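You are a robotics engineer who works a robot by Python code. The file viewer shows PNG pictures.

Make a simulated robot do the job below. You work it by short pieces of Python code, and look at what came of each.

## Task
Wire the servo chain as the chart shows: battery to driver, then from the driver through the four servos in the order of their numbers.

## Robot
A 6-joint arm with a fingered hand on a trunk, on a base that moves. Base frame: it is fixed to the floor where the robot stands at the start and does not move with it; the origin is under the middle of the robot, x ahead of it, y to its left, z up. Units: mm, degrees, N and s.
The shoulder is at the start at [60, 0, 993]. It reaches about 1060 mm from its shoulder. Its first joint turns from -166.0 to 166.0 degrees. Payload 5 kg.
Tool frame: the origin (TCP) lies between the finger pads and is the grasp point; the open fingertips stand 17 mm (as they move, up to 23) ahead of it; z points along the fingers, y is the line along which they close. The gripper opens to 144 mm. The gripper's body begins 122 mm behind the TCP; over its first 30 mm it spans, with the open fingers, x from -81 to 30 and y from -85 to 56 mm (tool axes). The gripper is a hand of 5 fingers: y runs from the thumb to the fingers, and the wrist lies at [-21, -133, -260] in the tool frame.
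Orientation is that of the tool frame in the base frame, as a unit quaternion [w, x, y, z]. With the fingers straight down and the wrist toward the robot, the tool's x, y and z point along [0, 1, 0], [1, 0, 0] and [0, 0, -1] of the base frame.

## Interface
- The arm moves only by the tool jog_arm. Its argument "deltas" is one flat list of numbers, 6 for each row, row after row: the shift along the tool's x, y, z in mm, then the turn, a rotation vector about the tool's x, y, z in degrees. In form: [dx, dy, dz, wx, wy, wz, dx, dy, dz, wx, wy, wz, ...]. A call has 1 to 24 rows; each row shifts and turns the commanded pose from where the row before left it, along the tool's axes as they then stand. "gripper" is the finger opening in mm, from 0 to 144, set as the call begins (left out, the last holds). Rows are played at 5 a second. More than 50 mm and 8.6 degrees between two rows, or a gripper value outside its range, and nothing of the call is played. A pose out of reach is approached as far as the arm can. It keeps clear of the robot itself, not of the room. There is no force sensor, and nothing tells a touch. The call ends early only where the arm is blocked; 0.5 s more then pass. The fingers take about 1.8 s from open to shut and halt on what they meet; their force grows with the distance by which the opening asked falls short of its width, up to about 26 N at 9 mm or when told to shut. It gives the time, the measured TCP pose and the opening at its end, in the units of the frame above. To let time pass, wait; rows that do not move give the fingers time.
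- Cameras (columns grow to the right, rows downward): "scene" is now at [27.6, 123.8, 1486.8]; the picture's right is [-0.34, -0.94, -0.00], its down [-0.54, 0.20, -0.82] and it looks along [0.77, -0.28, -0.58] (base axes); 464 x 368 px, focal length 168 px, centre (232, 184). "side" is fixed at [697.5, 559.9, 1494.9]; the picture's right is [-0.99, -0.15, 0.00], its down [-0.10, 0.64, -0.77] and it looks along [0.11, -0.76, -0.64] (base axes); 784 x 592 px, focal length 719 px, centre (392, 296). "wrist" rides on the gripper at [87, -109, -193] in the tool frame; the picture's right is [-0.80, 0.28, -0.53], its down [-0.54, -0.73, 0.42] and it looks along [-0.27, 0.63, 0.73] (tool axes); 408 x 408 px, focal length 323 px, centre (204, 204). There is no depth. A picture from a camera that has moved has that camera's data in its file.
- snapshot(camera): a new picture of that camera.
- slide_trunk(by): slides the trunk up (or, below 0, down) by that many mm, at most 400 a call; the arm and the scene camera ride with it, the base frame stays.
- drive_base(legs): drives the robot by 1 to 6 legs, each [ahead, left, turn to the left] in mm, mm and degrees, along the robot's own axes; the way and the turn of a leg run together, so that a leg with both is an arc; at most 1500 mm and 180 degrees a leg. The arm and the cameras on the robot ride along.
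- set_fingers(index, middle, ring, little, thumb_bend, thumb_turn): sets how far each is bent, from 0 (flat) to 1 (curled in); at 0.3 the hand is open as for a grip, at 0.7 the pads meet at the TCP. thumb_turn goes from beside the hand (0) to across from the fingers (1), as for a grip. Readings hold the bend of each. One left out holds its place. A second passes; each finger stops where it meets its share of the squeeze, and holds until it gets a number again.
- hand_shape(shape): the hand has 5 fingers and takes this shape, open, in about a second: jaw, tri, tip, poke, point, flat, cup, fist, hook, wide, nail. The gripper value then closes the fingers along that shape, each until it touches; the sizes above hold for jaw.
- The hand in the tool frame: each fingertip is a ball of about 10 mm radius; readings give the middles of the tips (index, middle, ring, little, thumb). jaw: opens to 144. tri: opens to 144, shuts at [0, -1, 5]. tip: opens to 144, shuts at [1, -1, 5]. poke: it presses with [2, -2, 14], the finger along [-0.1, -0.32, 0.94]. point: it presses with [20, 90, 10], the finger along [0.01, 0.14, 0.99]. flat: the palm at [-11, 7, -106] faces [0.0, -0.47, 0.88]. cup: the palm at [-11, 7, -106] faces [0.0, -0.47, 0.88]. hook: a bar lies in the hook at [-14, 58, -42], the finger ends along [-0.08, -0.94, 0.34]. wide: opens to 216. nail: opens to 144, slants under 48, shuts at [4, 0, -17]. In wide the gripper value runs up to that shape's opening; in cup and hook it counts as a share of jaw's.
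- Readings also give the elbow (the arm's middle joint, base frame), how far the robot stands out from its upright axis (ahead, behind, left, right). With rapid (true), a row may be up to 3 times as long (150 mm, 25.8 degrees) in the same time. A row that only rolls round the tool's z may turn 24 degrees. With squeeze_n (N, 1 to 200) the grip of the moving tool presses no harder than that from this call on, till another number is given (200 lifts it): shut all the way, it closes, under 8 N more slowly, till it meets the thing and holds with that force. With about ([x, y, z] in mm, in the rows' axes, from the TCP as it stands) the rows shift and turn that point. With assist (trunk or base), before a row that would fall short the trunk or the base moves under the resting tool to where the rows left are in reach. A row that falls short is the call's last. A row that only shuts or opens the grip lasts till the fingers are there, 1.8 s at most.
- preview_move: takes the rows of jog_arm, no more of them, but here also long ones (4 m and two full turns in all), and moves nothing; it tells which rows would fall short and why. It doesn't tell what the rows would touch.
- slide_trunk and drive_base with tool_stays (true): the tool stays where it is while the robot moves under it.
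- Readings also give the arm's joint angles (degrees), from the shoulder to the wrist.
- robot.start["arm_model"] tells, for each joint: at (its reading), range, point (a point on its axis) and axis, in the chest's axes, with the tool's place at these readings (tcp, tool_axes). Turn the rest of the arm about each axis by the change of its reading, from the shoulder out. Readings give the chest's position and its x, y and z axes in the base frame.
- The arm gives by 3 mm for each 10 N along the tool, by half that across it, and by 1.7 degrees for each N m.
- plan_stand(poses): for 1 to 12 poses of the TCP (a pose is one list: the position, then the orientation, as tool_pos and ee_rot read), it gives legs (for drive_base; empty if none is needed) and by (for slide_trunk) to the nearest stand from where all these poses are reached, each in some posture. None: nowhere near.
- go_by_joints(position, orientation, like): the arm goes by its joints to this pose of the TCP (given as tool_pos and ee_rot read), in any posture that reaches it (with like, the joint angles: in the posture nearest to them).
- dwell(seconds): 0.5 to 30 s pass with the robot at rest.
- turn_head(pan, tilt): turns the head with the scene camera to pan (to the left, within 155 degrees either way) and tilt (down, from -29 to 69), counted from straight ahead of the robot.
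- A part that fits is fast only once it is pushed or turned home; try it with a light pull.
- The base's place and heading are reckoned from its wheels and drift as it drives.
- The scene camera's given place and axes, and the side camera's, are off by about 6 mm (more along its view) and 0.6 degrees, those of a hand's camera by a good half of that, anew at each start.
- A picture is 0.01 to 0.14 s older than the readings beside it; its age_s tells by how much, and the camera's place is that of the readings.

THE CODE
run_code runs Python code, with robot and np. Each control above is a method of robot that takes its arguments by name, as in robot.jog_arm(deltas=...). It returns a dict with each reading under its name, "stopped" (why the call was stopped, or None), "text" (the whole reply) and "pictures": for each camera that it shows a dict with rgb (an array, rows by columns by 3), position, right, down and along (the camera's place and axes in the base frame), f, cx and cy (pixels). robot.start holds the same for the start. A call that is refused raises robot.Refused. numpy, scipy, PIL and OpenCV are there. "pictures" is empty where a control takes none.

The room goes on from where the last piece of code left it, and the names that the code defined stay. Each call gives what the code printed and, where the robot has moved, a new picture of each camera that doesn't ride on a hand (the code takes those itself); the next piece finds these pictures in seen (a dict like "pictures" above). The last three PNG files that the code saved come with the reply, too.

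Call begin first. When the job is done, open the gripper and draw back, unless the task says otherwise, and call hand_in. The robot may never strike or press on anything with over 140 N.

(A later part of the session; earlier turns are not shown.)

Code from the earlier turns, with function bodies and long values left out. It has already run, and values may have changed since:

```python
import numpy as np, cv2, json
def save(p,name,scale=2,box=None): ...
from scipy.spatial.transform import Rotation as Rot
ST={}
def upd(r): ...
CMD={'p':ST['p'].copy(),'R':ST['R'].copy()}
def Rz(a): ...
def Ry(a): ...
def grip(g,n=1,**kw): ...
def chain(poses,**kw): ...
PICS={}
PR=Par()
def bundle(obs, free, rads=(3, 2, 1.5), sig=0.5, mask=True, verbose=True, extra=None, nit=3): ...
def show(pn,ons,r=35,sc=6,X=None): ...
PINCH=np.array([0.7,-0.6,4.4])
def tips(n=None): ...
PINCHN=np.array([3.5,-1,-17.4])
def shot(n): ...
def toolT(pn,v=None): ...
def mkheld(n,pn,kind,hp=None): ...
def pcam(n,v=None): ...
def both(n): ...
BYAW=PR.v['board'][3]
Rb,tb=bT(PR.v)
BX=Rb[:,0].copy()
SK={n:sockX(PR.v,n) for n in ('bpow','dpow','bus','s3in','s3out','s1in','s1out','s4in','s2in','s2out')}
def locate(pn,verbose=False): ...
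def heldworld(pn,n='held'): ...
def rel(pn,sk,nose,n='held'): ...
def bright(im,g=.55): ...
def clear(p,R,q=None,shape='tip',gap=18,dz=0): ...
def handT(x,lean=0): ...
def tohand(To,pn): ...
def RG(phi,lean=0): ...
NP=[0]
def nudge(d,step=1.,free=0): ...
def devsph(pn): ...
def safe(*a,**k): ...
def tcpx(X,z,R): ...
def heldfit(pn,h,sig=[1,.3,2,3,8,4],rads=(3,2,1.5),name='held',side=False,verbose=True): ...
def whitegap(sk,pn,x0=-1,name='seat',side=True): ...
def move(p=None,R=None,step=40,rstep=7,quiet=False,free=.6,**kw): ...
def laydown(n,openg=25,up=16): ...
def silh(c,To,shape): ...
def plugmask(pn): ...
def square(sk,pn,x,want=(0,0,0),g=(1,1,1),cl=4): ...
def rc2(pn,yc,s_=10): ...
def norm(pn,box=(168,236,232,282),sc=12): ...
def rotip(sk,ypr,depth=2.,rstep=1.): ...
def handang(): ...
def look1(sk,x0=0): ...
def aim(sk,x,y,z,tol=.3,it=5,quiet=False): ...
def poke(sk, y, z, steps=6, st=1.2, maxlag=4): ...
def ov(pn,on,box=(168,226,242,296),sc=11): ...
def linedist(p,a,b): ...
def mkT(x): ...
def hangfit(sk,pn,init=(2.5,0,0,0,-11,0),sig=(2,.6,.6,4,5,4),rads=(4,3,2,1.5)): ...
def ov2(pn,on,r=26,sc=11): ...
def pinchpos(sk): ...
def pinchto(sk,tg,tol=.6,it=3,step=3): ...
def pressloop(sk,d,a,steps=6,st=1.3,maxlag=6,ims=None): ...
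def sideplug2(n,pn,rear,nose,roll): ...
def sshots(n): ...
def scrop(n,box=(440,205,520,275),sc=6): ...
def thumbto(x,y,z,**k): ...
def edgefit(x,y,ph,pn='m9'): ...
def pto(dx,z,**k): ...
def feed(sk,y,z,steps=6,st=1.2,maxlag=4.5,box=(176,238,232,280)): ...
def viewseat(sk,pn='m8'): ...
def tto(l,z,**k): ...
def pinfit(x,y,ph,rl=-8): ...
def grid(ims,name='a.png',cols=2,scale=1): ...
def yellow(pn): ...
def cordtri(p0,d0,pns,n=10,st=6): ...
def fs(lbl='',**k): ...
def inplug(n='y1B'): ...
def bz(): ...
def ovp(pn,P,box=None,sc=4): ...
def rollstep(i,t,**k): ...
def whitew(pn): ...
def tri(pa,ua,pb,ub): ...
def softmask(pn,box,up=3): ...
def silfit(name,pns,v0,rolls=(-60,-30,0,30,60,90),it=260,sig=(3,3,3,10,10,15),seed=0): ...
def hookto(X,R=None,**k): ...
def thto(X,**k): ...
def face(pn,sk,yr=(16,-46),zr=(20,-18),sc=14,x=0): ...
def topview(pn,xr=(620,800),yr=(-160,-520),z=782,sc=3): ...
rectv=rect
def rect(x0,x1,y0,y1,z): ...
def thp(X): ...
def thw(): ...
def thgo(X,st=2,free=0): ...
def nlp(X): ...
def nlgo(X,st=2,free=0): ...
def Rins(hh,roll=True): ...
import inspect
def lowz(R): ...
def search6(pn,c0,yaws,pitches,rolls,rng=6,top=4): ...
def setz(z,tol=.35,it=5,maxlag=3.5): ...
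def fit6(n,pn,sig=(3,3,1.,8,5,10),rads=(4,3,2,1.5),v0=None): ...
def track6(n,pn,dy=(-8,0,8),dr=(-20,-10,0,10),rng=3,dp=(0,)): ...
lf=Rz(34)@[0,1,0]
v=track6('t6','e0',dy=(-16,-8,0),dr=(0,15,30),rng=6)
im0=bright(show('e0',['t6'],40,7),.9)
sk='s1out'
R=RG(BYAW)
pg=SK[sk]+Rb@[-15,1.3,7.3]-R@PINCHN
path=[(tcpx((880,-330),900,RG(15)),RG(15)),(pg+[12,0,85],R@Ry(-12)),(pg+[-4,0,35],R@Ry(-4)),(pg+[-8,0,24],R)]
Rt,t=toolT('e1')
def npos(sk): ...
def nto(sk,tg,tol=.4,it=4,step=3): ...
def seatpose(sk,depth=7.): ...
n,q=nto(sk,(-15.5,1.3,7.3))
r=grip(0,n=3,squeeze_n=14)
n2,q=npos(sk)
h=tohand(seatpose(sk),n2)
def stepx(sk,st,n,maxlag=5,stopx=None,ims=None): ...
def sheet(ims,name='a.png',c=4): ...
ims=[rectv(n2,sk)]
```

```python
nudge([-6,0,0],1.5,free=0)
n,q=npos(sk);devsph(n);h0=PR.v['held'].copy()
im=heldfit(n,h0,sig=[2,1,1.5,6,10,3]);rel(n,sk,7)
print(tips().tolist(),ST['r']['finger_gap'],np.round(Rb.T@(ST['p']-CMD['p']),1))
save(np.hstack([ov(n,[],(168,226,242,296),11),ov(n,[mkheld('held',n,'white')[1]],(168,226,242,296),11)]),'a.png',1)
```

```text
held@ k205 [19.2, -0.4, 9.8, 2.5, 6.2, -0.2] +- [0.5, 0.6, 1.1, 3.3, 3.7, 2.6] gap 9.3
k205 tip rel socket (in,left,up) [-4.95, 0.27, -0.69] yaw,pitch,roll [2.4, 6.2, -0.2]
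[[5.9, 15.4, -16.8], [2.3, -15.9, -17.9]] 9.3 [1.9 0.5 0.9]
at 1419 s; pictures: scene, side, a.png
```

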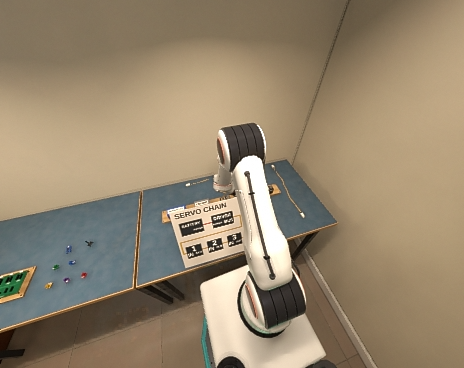

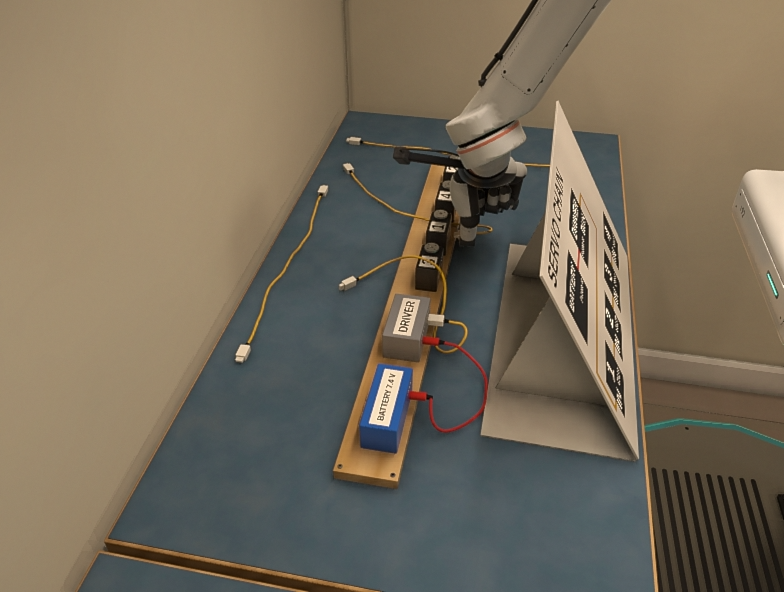

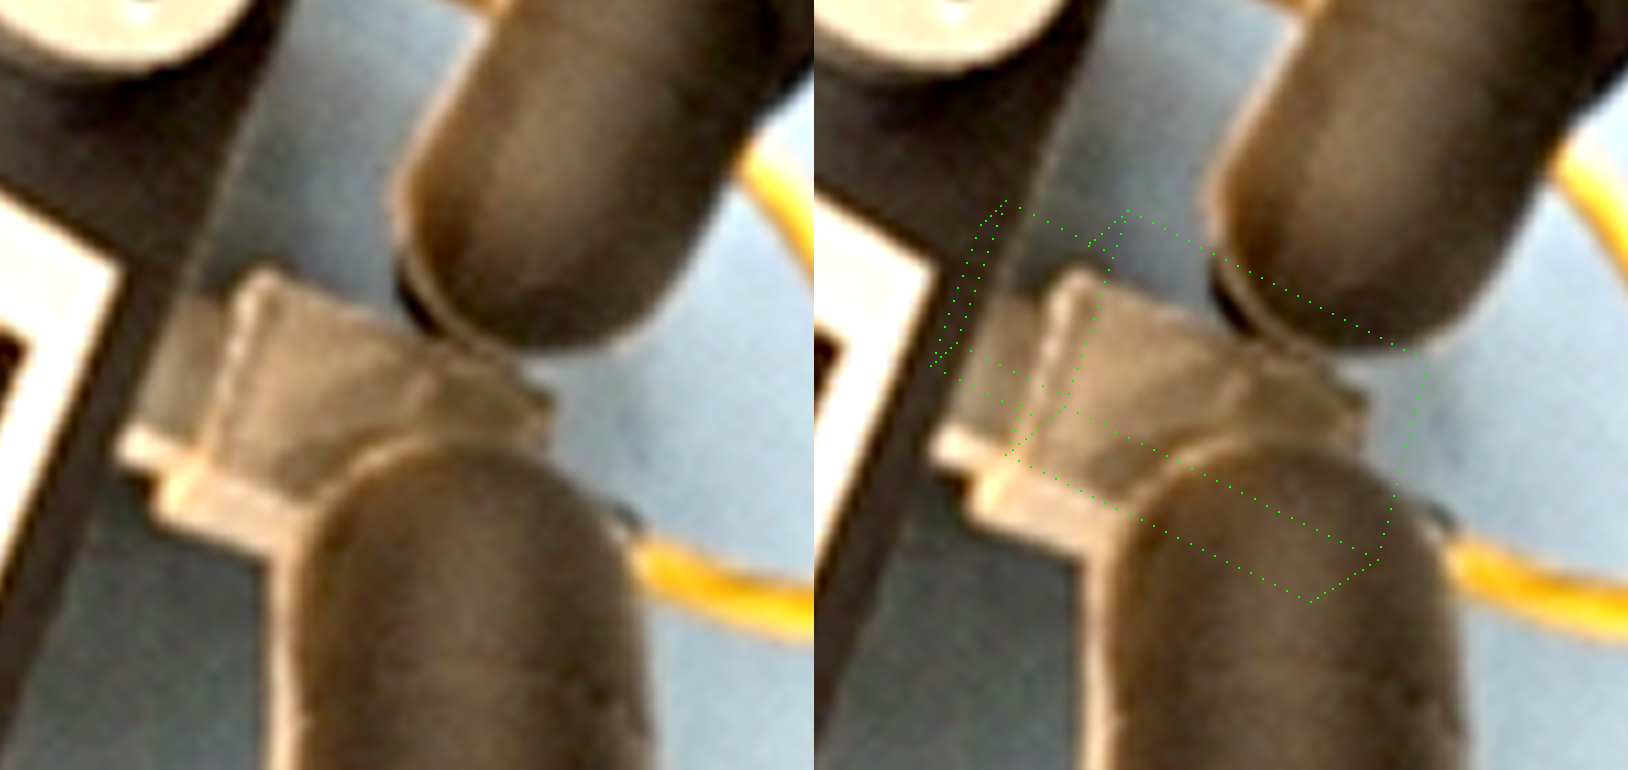

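```python
nudge([-9,0,0],2,free=.4)
n,q=npos(sk);both(n);locate(n);devsph(n)
def hsearch(pn,h0,dx=(-3,0,3,6),dy=(-3,-1.5,0,1.5,3),dz=(-4,-2,0,2),da=(-10,0,10),dpi=(-12,0,12),dr=(0,),top=5):
    w=plugmask(pn);c=pcam(pn);Rt,t=toolT(pn);L=[]
    import itertools
    for d in itertools.product(dx,dy,dz,da,dpi,dr):
        h=np.array(h0,float)+d;Rh,th=handT(h);L.append(((silh(c,(Rt@Rh,Rt@th+t),w.shape)*w).sum(),h))
    L.sort(key=lambda a:-a[0]);return L[:top]
L=hsearch(n,[18.6,-.3,9.8,0,0,0]);ims=[]
for s,h in L[:4]:
    print(s,h);heldfit(n,h,sig=[2,1,1.5,6,8,3],name='tmp');ims.append(ov(n,[mkheld('tmp',n,'white')[1]],(160,226,242,296),9))
sheet(ims,'a.png',2);save(PICS['S'+n],'b.png',10,(440,205,510,265))
```

```text
176.0 [ 18.6   2.7   5.8   0.  -12.    0. ]
  held@ k206 [19.0, 2.1, 5.5, 6.0, 5.5, 2.9] +- [0.4, 0.6, 1.0, 1.4, 2.3, 1.5] gap 8.9
171.0 [ 18.6   1.2   5.8 -10.  -12.    0. ]
  held@ k206 [19.3, 0.8, 5.8, -6.9, -1.6, 1.4] +- [0.4, 0.6, 1.1, 1.7, 2.6, 2.0] gap 8.9
171.0 [ 18.6   2.7   5.8  10.  -12.    0. ]
  held@ k206 [19.1, 2.1, 5.6, 9.5, 2.7, 2.4] +- [0.4, 0.6, 1.0, 1.4, 2.1, 1.5] gap 8.9
165.0 [ 18.6   2.7   5.8 -10.    0.    0. ]
  held@ k206 [19.3, 2.4, 5.8, 0.7, 12.4, 3.2] +- [0.4, 0.6, 1.0, 1.3, 2.1, 1.6] gap 8.9
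at 1421 s; pictures: scene, side, a.png, b.png
```

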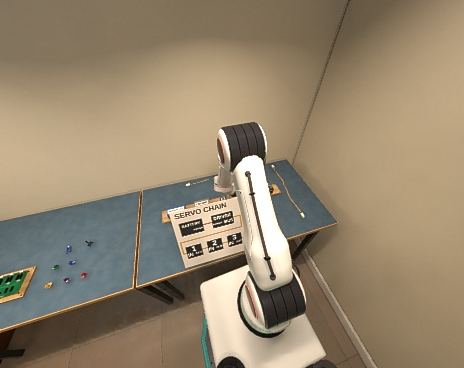

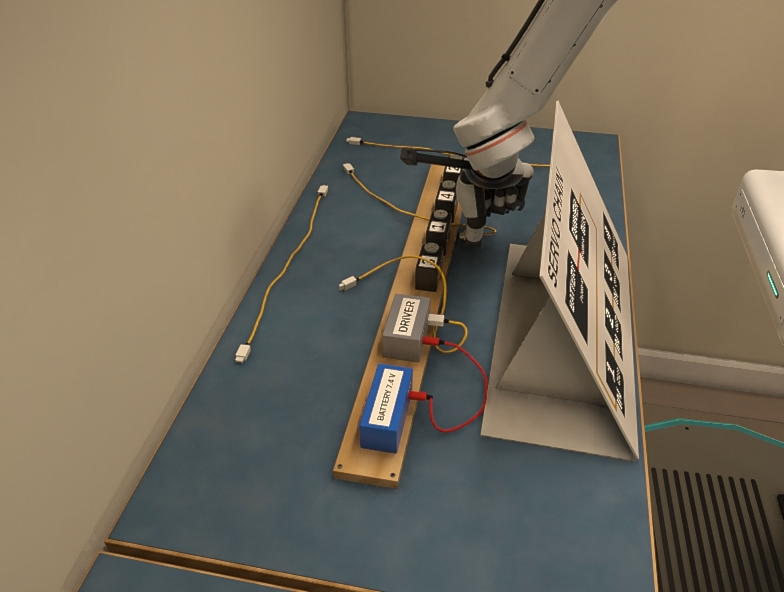

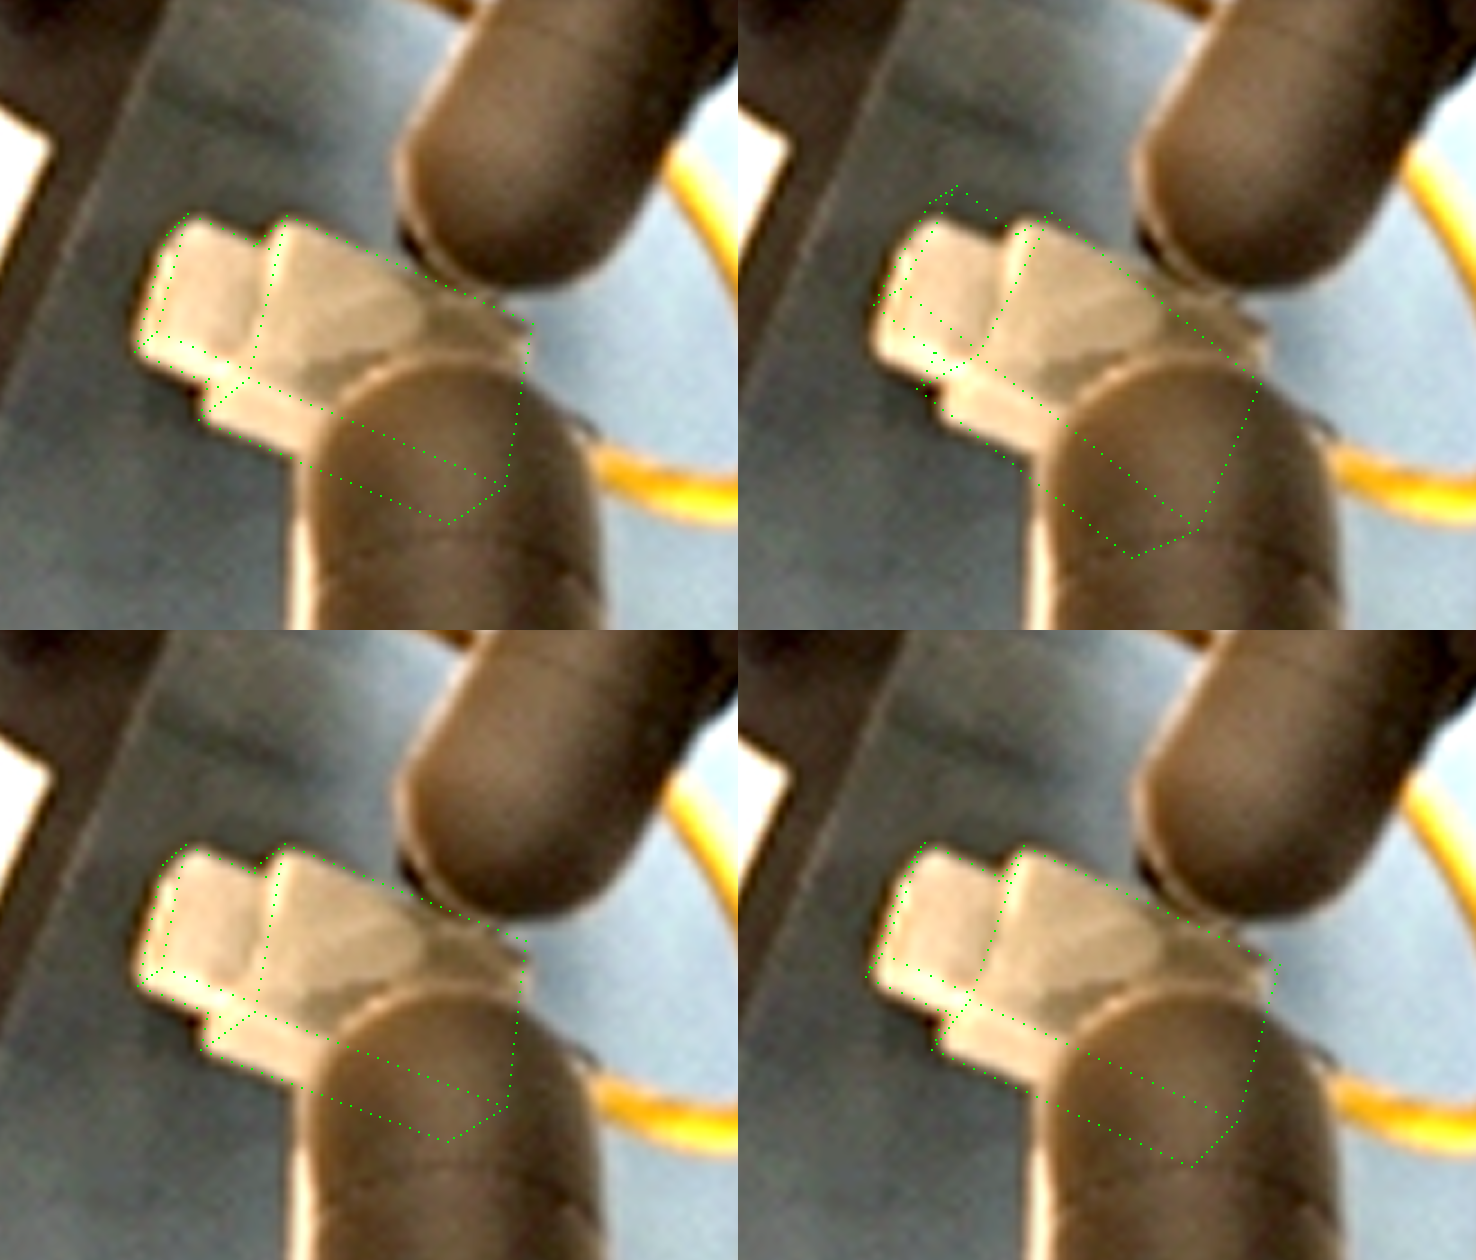

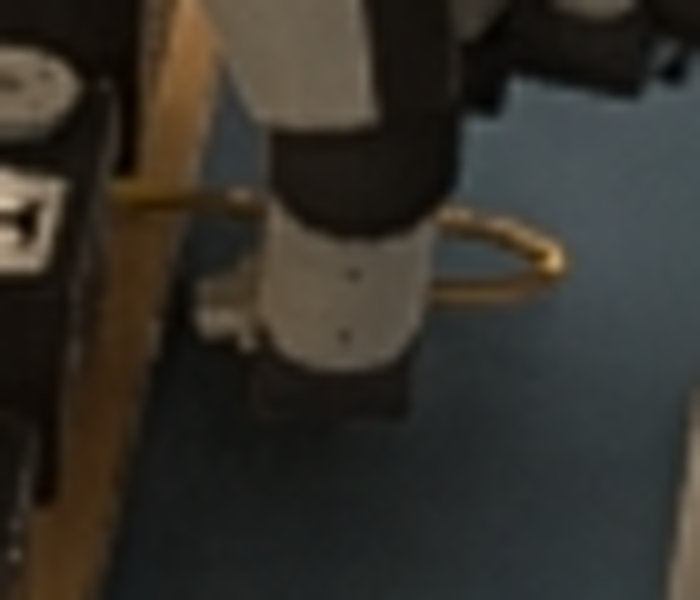

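```python
r=grip(0,n=2,squeeze_n=8);print(r['finger_gap'],tips().tolist())
n,q=npos(sk);devsph(n)
def hfit2(pn,h,yp=None,sy=.4,g=15.5,sig=[2,3,3,6,6,3],name='held',rads=(3,2,1.5)):
    PR.add(name,h,sig);o=mkheld(name,pn,'white');ex=None
    if yp is not None: ex=[(lambda:np.array([(PR.v[name][1]-g*np.sin(np.radians(PR.v[name][3]))-yp)/sy]),[name],False)]
    SD=bundle([o],[name],rads=rads,verbose=False,extra=ex)
    print('  held@',pn,np.round(PR.v[name],1).tolist(),'+-',np.round(SD[name],1).tolist(),'gap',PICS[pn]['gap'])
    return ov(pn,[o[1]],(160,226,242,296),9)
ims=[hfit2(n,[19,2.1,5.5,7,4,2],None),hfit2(n,[19,2.1,5.5,7,4,2],-.5)]
rel(n,sk,7);sheet(ims,'a.png',2)
```

```text
8.8 [[4.4, 14.5, -16.1], [3.1, -13.5, -17.4]]
  held@ k207 [19.0, 0.2, 4.1, 2.6, 10.7, 2.2] +- [0.6, 0.9, 1.6, 1.5, 2.3, 1.7] gap 8.8
  held@ k207 [19.0, 0.2, 4.0, 2.5, 10.7, 2.2] +- [0.3, 0.5, 0.9, 1.4, 2.2, 1.7] gap 8.8
k207 tip rel socket (in,left,up) [-14.76, 0.85, -7.64] yaw,pitch,roll [2.5, 10.7, 2.3]
at 1422 s; pictures: scene, side, a.png
```

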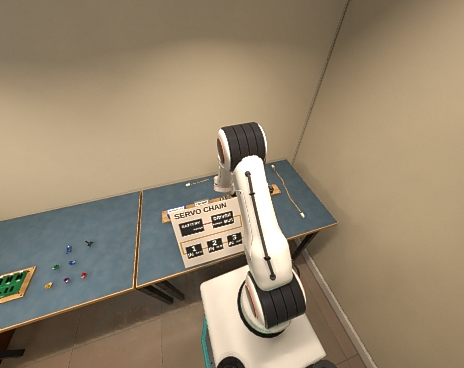

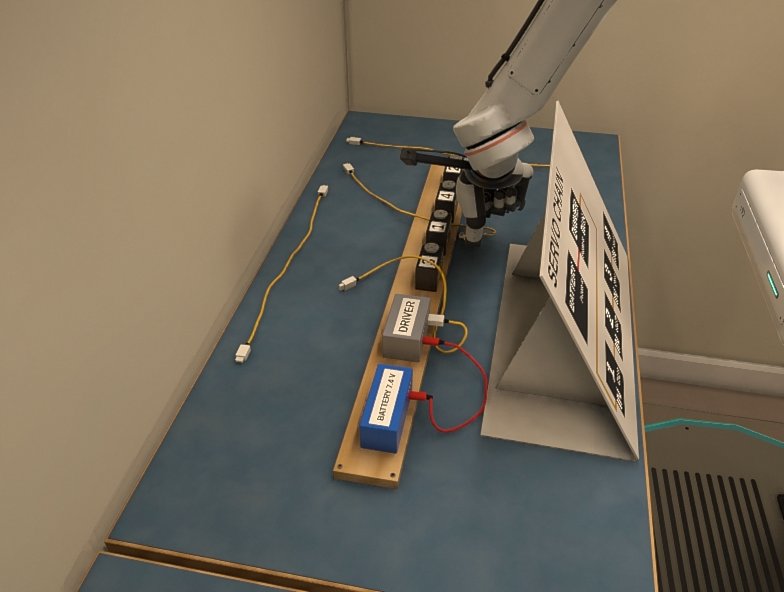

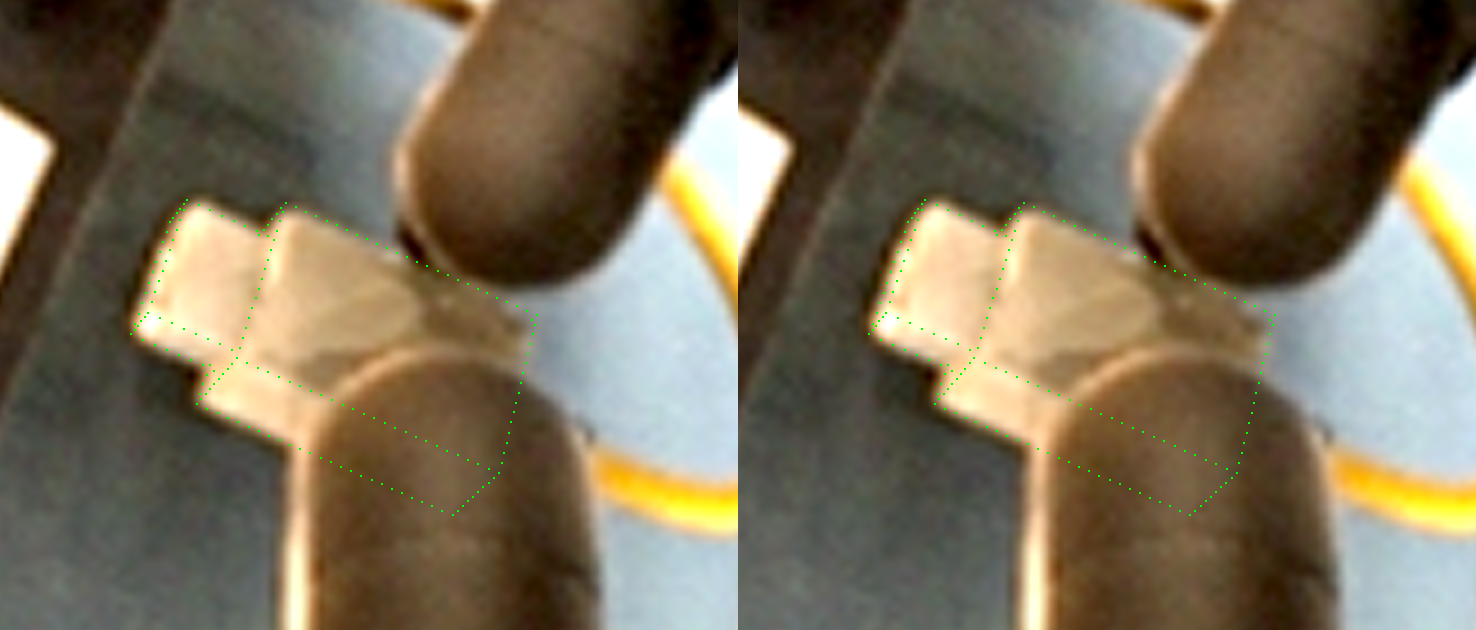

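```python
square(sk,n,-11,g=(.8,.55,0),cl=6)
n,q=npos(sk);devsph(n);ims=[hfit2(n,PR.v['held'].copy(),-.5,sig=[1,1,1.5,3,5,2])];rel(n,sk,7);print(handang())
aim(sk,-7,0,.3,tol=.5)
n,q=npos(sk);devsph(n);ims+=[hfit2(n,PR.v['held'].copy(),-.5,sig=[1,1,1.5,3,5,2])];rel(n,sk,7)
sheet(ims,'a.png',2)
```

```text
square {'chart': 2, 'dev': 21, 'table': 39, 'wall': 232, 'rwall': 395}
Traceback (most recent call last):
  File "code303", line 1, in <module>
    square(sk,n,-11,g=(.8,.55,0),cl=6)
    ~~~~~~^^^^^^^^^^^^^^^^^^^^^^^^^^^^
  File "code132", line 6, in square
    if c['chart']<cl: raise Halt('chart')
                      ^^^^^^^^^^^^^^^^^^^
Halt: chart
at 1422 s; pictures: none, as the robot has not moved
```

```python
square(sk,n,-11,g=(.8,.15,0),cl=6)
n,q=npos(sk);devsph(n);ims=[hfit2(n,PR.v['held'].copy(),-.5,sig=[1,1,1.5,3,5,2])];rel(n,sk,7);print(handang())
aim(sk,-7,0,.3,tol=.5)
n,q=npos(sk);devsph(n);ims+=[hfit2(n,PR.v['held'].copy(),-.5,sig=[1,1,1.5,3,5,2])];rel(n,sk,7)
sheet(ims,'a.png',2)
```

```text
square {'chart': 21, 'dev': 20, 'table': 41, 'wall': 216, 'rwall': 395}
  held@ k208 [18.9, -0.2, 3.7, 1.0, 13.2, 2.0] +- [0.3, 0.4, 0.7, 1.2, 1.9, 1.3] gap 8.8
k208 tip rel socket (in,left,up) [-10.83, -0.05, -0.92] yaw,pitch,roll [-0.8, 11.8, 2.2]
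[-1.7 -1.6  0.1]
aim [-7.5 -0.4  0.6] tries 1 lag [-0.4 -0.2 -0.6]
  held@ k211 [18.8, -0.3, 3.5, 0.8, 12.7, 2.1] +- [0.3, 0.4, 0.7, 1.3, 2.3, 1.2] gap 8.8
k211 tip rel socket (in,left,up) [-7.52, -0.53, 0.41] yaw,pitch,roll [-1.0, 11.3, 2.2]
at 1423 s; pictures: scene, side, a.png
```

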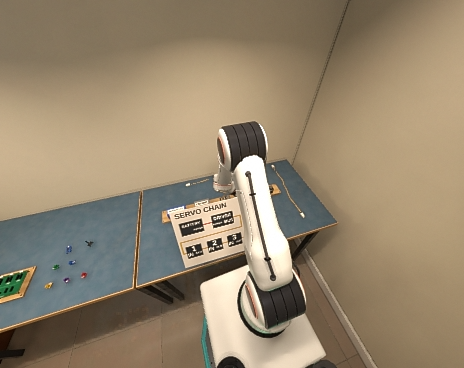

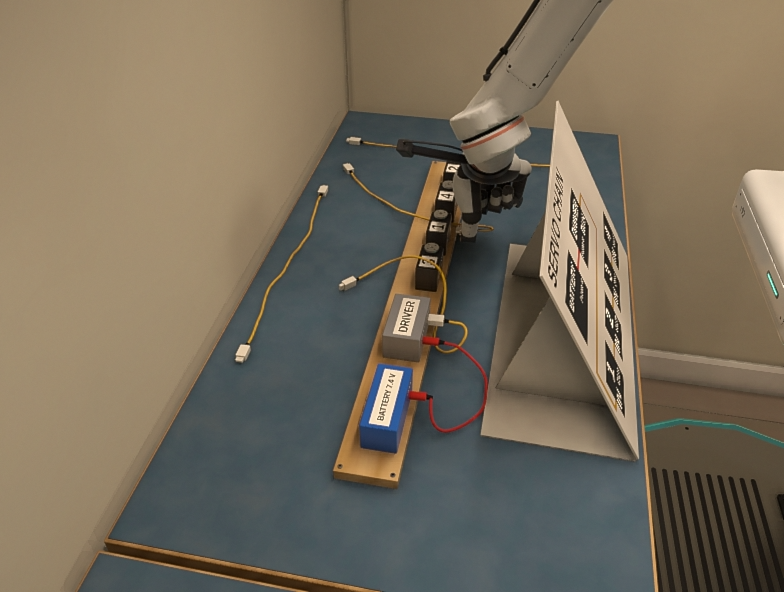

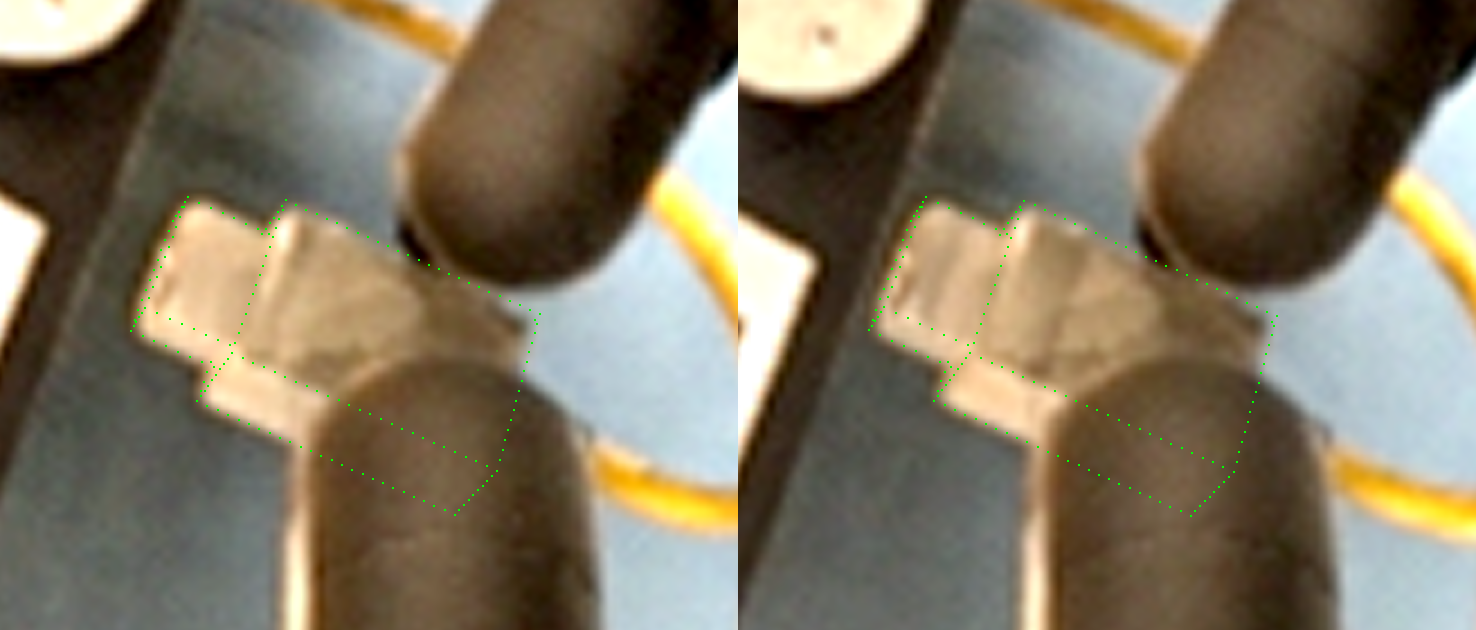

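```python
aim(sk,-4,0,.3,tol=.4);aim(sk,-1.5,0,.3)
ims=[];stepx(sk,1.,5,maxlag=2.0,stopx=2.0,ims=ims);sheet(ims)
```

```text
aim [-4.2  0.1 -0.1] tries 3 lag [-0.1  0.3 -0.9]
aim [-0.9 -0.1  0.1] tries 1 lag [ 1.3  1.  -1.4]
k218 pinch [-22.6   1.8  15.2] tip [-0.1 -0.1  0.3] lag [ 0.7 -0.5  0.5] gap 8.8
k219 pinch [-22.2   1.9  15.6] tip [0.3 0.  0.7] lag [ 2.   0.6 -0. ] gap 8.9
k220 pinch [-19.9   2.1  15.7] tip [2.6 0.2 0.8] lag [1.  1.3 0.8] gap 8.9
at 1427 s; pictures: scene, side, a.png
```

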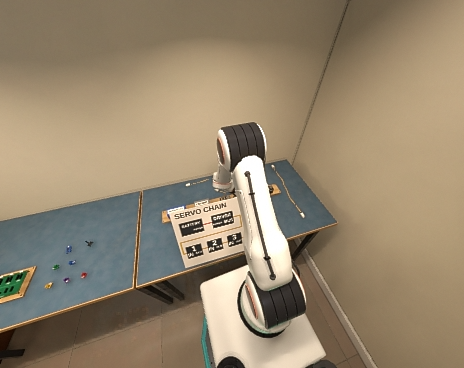

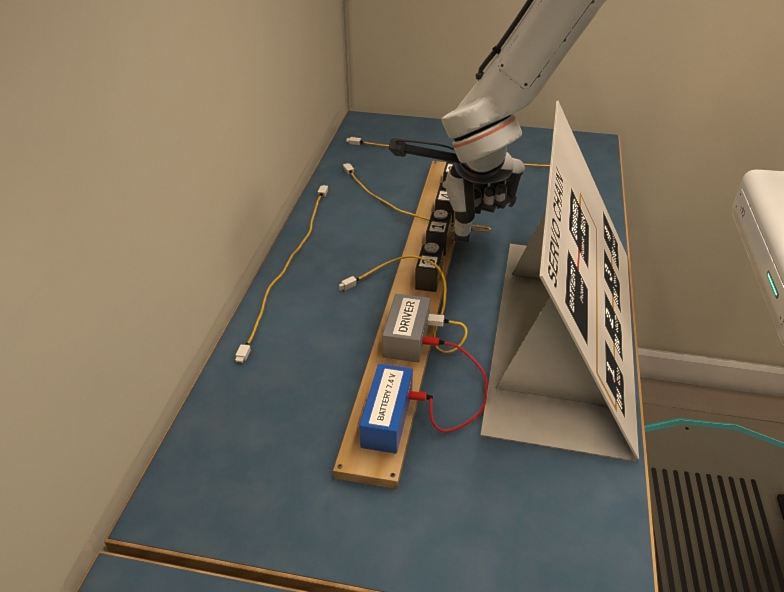

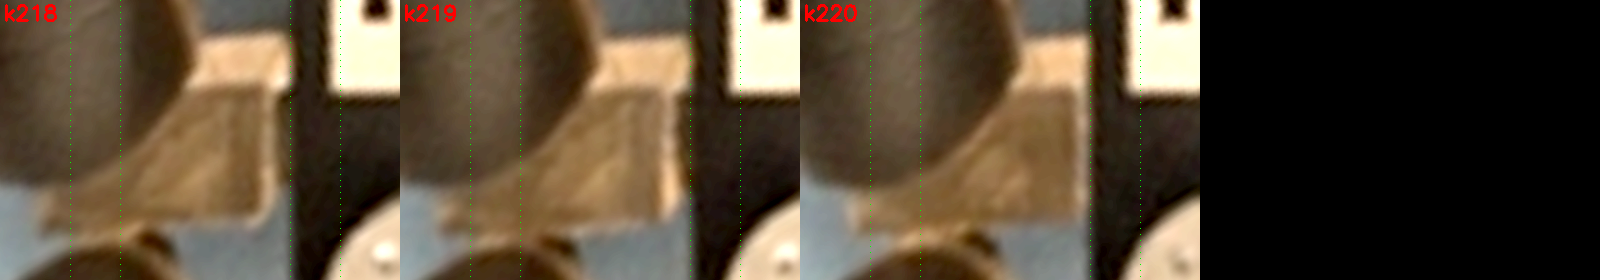

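```python
ims=[]
for d in ([.7,0,-1.3],[.7,0,-1.3],[.6,0,-1.2],[.5,0,-.6]):
    nudge(d,1);n,q=npos(sk);devsph(n);print(n,np.round(q,1),np.round(Rb.T@(ST['p']-CMD['p']),1),ST['r']['finger_gap']);ims.append(rectv(n,sk))
    hfit2(n,PR.v['held'].copy(),-.5,sig=[1,1,1.5,3,5,2]);rel(n,sk,7)
sheet(ims)
```

```text
k221 [-19.8   1.8  14.2] [ 1.  -0.1 -0.4] 8.9
  held@ k221 [18.8, -0.4, 4.1, 0.5, 13.6, 2.0] +- [0.6, 0.6, 0.9, 2.1, 4.5, 1.6] gap 8.9
k221 tip rel socket (in,left,up) [2.69, -0.2, -0.25] yaw,pitch,roll [-1.3, 12.3, 2.1]
k222 [-19.2   1.9  12.9] [1.9 0.4 0.3] 8.9
  held@ k222 [18.6, -0.4, 4.5, 0.3, 14.0, 1.9] +- [0.6, 0.6, 0.9, 2.1, 4.5, 1.7] gap 8.9
k222 tip rel socket (in,left,up) [2.96, -0.19, -1.17] yaw,pitch,roll [-1.4, 12.5, 2.1]
k223 [-18.7   1.4  12. ] [ 1.6 -0.6  0.6] 8.9
  held@ k223 [18.4, -0.5, 4.7, 0.1, 13.9, 2.1] +- [0.8, 0.6, 0.9, 2.2, 4.6, 1.8] gap 8.9
k223 tip rel socket (in,left,up) [3.33, -0.71, -1.92] yaw,pitch,roll [-1.6, 12.5, 2.2]
k224 [-18.1   1.4  11.2] [-0.4 -1.1 -0.4] 8.9
  held@ k224 [18.4, -0.4, 4.5, 0.2, 13.9, 2.1] +- [1.0, 0.6, 1.1, 2.4, 4.8, 2.0] gap 8.9
k224 tip rel socket (in,left,up) [3.98, -0.64, -2.78] yaw,pitch,roll [-1.5, 12.4, 2.2]
at 1430 s; pictures: scene, side, a.png
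```

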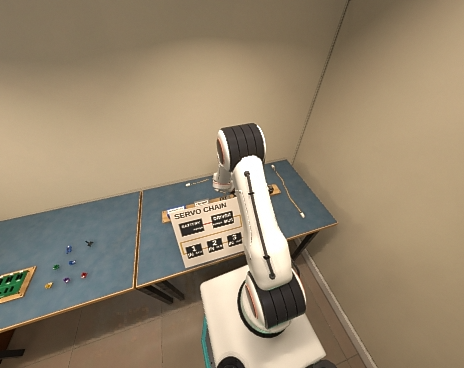

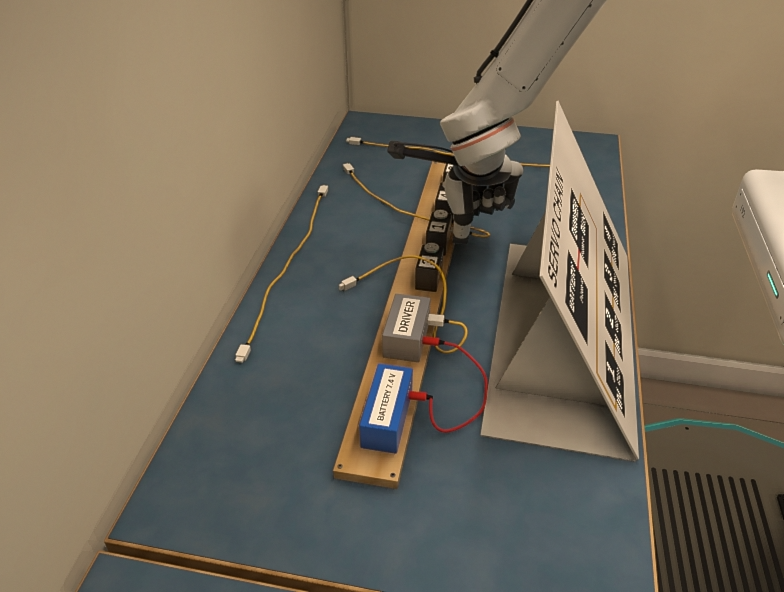

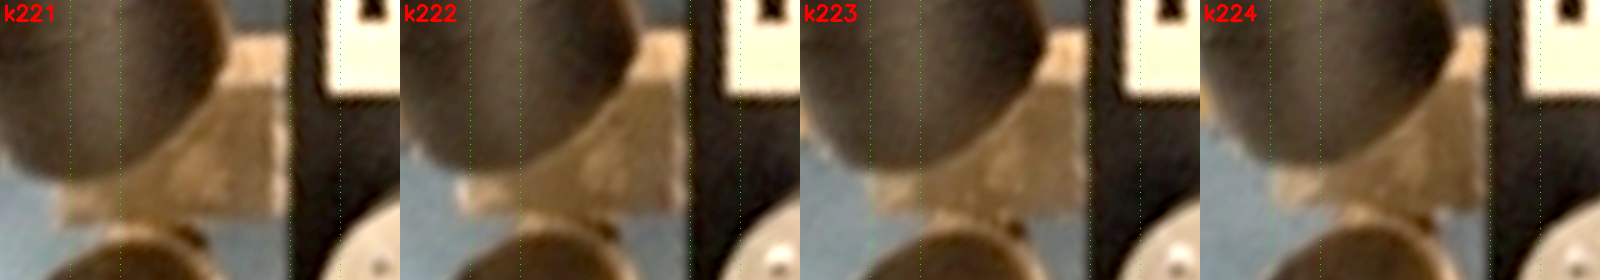

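```python
grip(24,n=3);n,q=npos(sk);devsph(n);d,a=hangfit(sk,n,(2.2,0,0,0,-8,0));ims=[ov2(n,['seat'],30,8)]
nudge([-4,0,12],4);nudge([-14,0,14],8,free=.6)
n,q=pinchpos(sk);devsph(n);d,a=hangfit(sk,n,(2.2,0,0,a[0],a[1],a[2]));ims+=[ov2(n,['seat'],30,8)]
sheet(ims,'a.png',2);save(PICS['S'+n],'b.png',10,(440,205,510,265))
```

```text
s1out k225 tip [2.4, -0.7, 1.0] ang [-9.3, -18.0, 0.1] +- [0.8, 0.4, 0.5, 2.4, 3.3, 2.3]
  s1out k226 tip [1.6, -0.5, 0.4] ang [-8.5, -18.3, -4.3] +- [0.3, 0.3, 0.5, 1.4, 2.0, 1.2]
at 1433 s; pictures: scene, side, a.png, b.png
```

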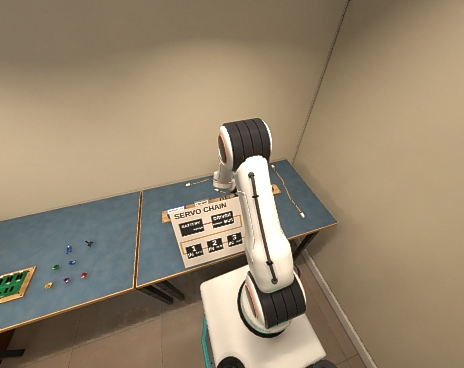

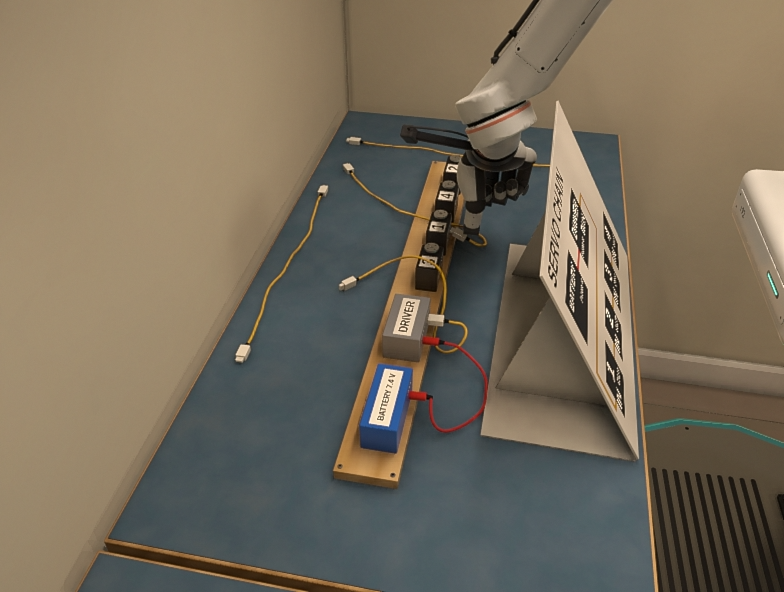

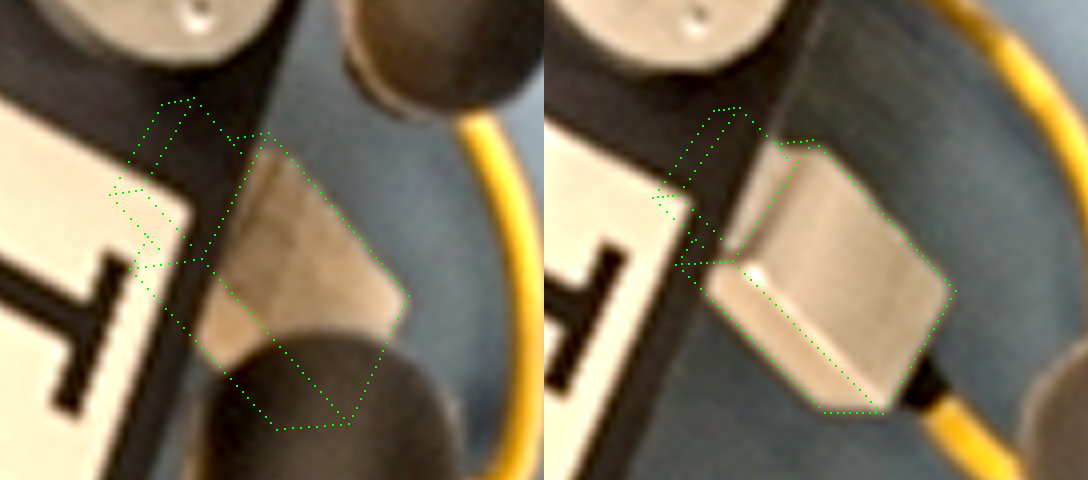

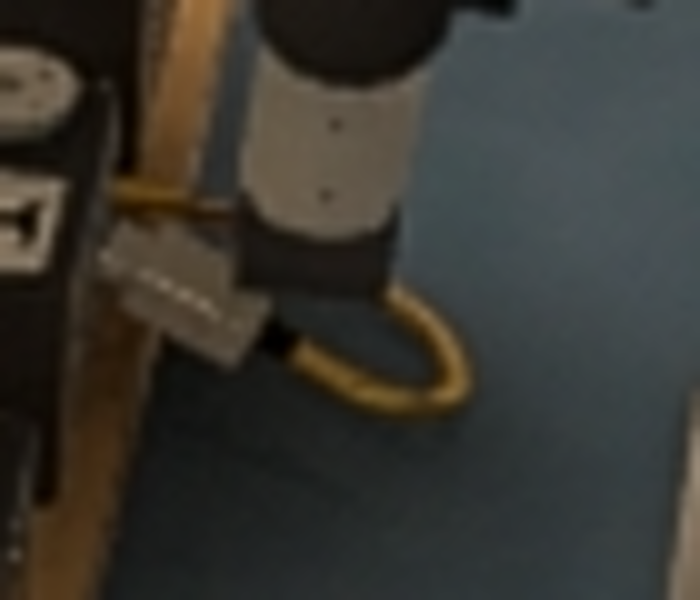

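```python
HG=(d.copy(),a.copy())
def hangpt(sk,d,a,s):
    R=Rot.from_euler('ZYX',a,degrees=True).as_matrix();return d-R[:,0]*s
R=RG(BYAW,3)
up=SK[sk]+Rb@[-22,0,75]-R@PINCH
print(clear(up,R,None,'tip',144),clear(up,R,None,'nail',144))
safe([(up,R)],cl=6,step=12,rstep=3)
upd(robot.hand_shape(shape='tip'));grip(15,n=3)
tg=hangpt(sk,d,a,39.5);print('cord point',tg)
R=RG(BYAW,2)
p=SK[sk]+Rb@(tg+[0,0,26])-R@PINCH;print(chain([(p,R),(p-[0,0,26],R)]))
safe([(p,R)],cl=4,step=10,rstep=3)
n,q=pinchto(sk,tg+[0,0,26],tol=1);devsph(n);d,a=hangfit(sk,n,(*d,*a))
sheet([ov2(n,['seat'],40,8)],'a.png',1)
```

```text
{'chart': 34, 'dev': 42, 'table': 102, 'wall': 189, 'rwall': 347} {'chart': 34, 'dev': 61, 'table': 124, 'wall': 189, 'rwall': 353}
at [ 724.  -426.6  897.9] err [1.5 0.4 1.1] [ 0.  -0.  -0.1] gap 24.5 J [2.5, 31.7, 0.0, 109.9, -65.3, 62.6, 107.9]
cord point [-35.5   5.  -12. ]
[({'chart': 31, 'dev': 21, 'table': 41, 'wall': 194, 'rwall': 397, 'jump': 4, 'err': np.float64(0.0), 'j6': 56}, array([  2.1,  37.5,   0. , 112.3, -69. ,  55.8, 119.2])), ({'chart': 29, 'dev': 20, 'table': 15, 'wall': 206, 'rwall': 400, 'jump': 2, 'err': np.float64(0.0), 'j6': 54}, array([  2.1,  41. ,   0. , 111.3, -70.4,  54.1, 122.6]))]
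at [ 709.4 -421.8  834.5] err [ 0.3 -0.5 -1.3] [ 0.2  0.1 -0.1] gap 15.1 J [2.0, 37.7, 0.0, 112.2, -68.7, 55.8, 119.3]
 pinch [-35.1   5.5  14.3]
  s1out k228 tip [1.4, -0.5, 0.7] ang [-7.7, -20.0, 1.8] +- [0.6, 0.3, 0.5, 2.0, 3.0, 1.3]
at 1441 s; pictures: scene, side, a.png
```

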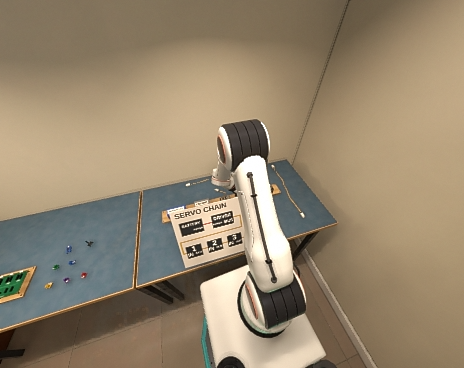

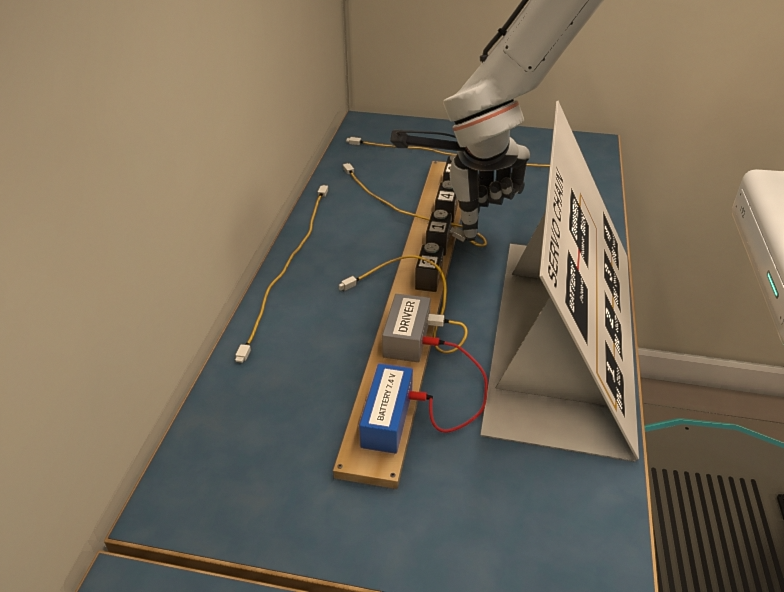

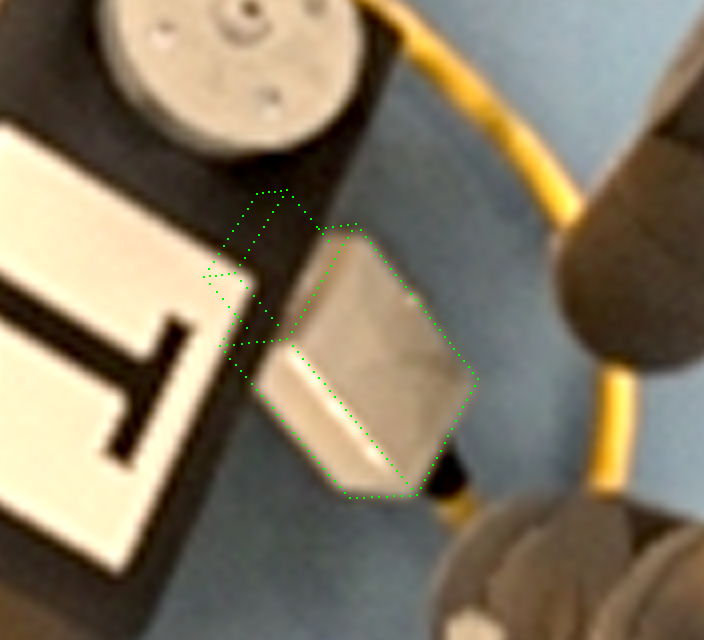

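```python
tg=hangpt(sk,d,a,39.5);print(tg)
n,q=pinchto(sk,tg+[0,0,8],tol=1.2,it=1);n,q=pinchto(sk,tg+[0,0,-.5],tol=.7);devsph(n);d,a=hangfit(sk,n,(*d,*a));ims=[ov2(n,['seat'],30,8)]
r=grip(0,n=4,squeeze_n=6);print(r['finger_gap'],tips().tolist())
n,q=pinchpos(sk);devsph(n);print(np.round(q,1));d,a=hangfit(sk,n,(*d,*a));ims+=[ov2(n,['seat'],30,8)]
sheet(ims,'a.png',2)
```

```text
[-35.4   4.4 -12.8]
 pinch [-36.4   4.3  -4.1]
 pinch [-35.    4.7 -13.8]
  s1out k233 tip [1.5, -0.8, 0.7] ang [-9.7, -19.1, 2.2] +- [0.5, 0.4, 0.5, 1.8, 2.3, 1.3]
0.0 [[2.2, 9.3, 7.3], [0.1, -11.5, 5.0]]
[-35.9   4.7 -13.6]
  s1out k234 tip [1.9, -0.0, -0.3] ang [-12.0, -17.0, -4.2] +- [0.6, 0.4, 0.5, 2.2, 3.2, 1.5]
at 1446 s; pictures: scene, side, a.png
```

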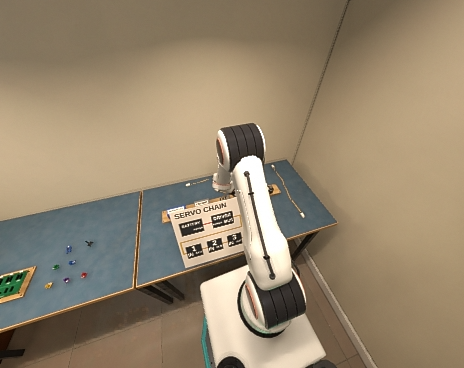

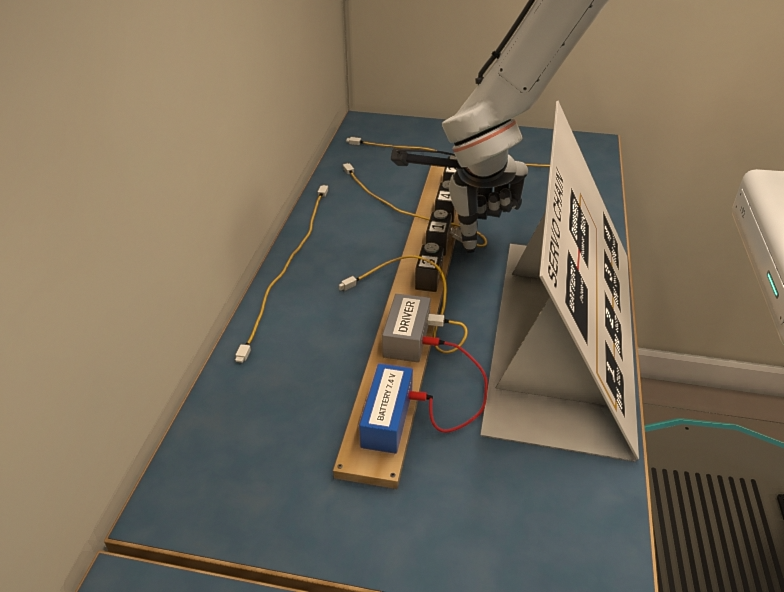

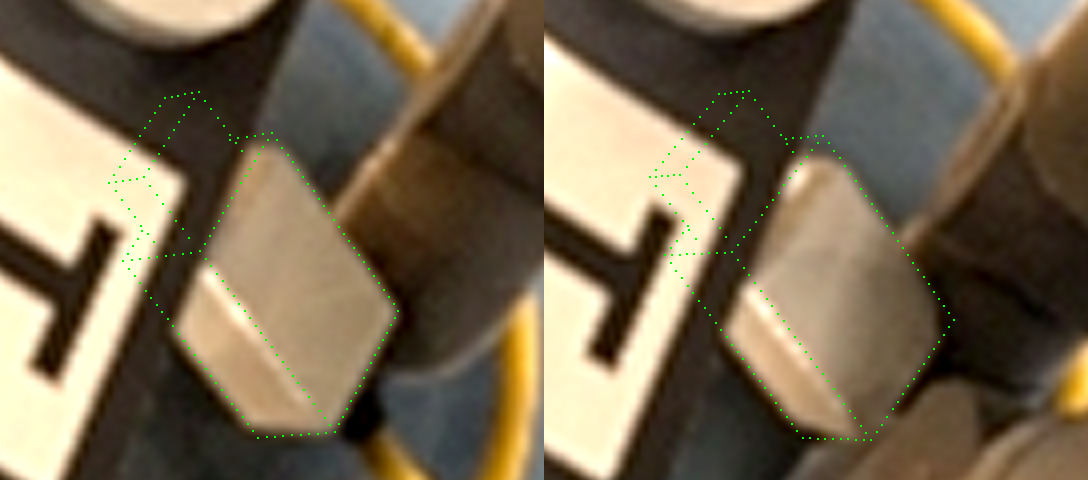

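```python
ims=[];q0=q.copy()
for f in (.25,.5,.75,1.):
    yz=q0[1:]*(1-f)+np.array([0,0.3])*f;rr=38.3;x=2.0-np.sqrt(rr**2-(yz**2).sum())
    n,q=pinchto(sk,[x,*yz],tol=.6,it=2 if f<1 else 3,step=1.5);devsph(n)
    a0=np.array([np.degrees(np.arctan2(-q[1],38)),np.degrees(np.arctan2(q[2],38)),a[2]])
    d,a=hangfit(sk,n,(d[0],0,0,*a0));ims+=[ov2(n,['seat'],30,7)];print('   lag',np.round(Rb.T@(ST['p']-CMD['p']),1))
sheet(ims,'a.png',4);sheet([rectv(n,sk)],'b.png',1)
```

```text
pinch [-35.8   3.7 -10.7]
  s1out k237 tip [1.6, 0.5, -0.5] ang [-6.2, -14.8, -3.9] +- [0.7, 0.4, 0.5, 2.1, 3.2, 1.4]
   lag [-2.7 -1.3 -1.4]
 pinch [-35.5   1.9  -6. ]
  s1out k240 tip [2.1, 0.6, -0.3] ang [-1.8, -9.2, -0.4] +- [0.6, 0.3, 0.5, 1.9, 3.3, 1.2]
   lag [-2.3 -0.3  0.7]
 pinch [-35.8   1.8  -3.5]
  s1out k242 tip [2.1, 0.7, -0.3] ang [-1.2, -5.5, 0.1] +- [0.6, 0.3, 0.5, 1.9, 3.4, 1.1]
   lag [-2.4 -0.4 -0. ]
 pinch [-35.8  -0.2   0.4]
  s1out k244 tip [2.1, 0.7, -0.3] ang [2.2, -0.1, 1.0] +- [0.5, 0.3, 0.5, 1.6, 3.3, 1.1]
   lag [-1.8 -0.6 -0.8]
at 1451 s; pictures: scene, side, a.png, b.png
```

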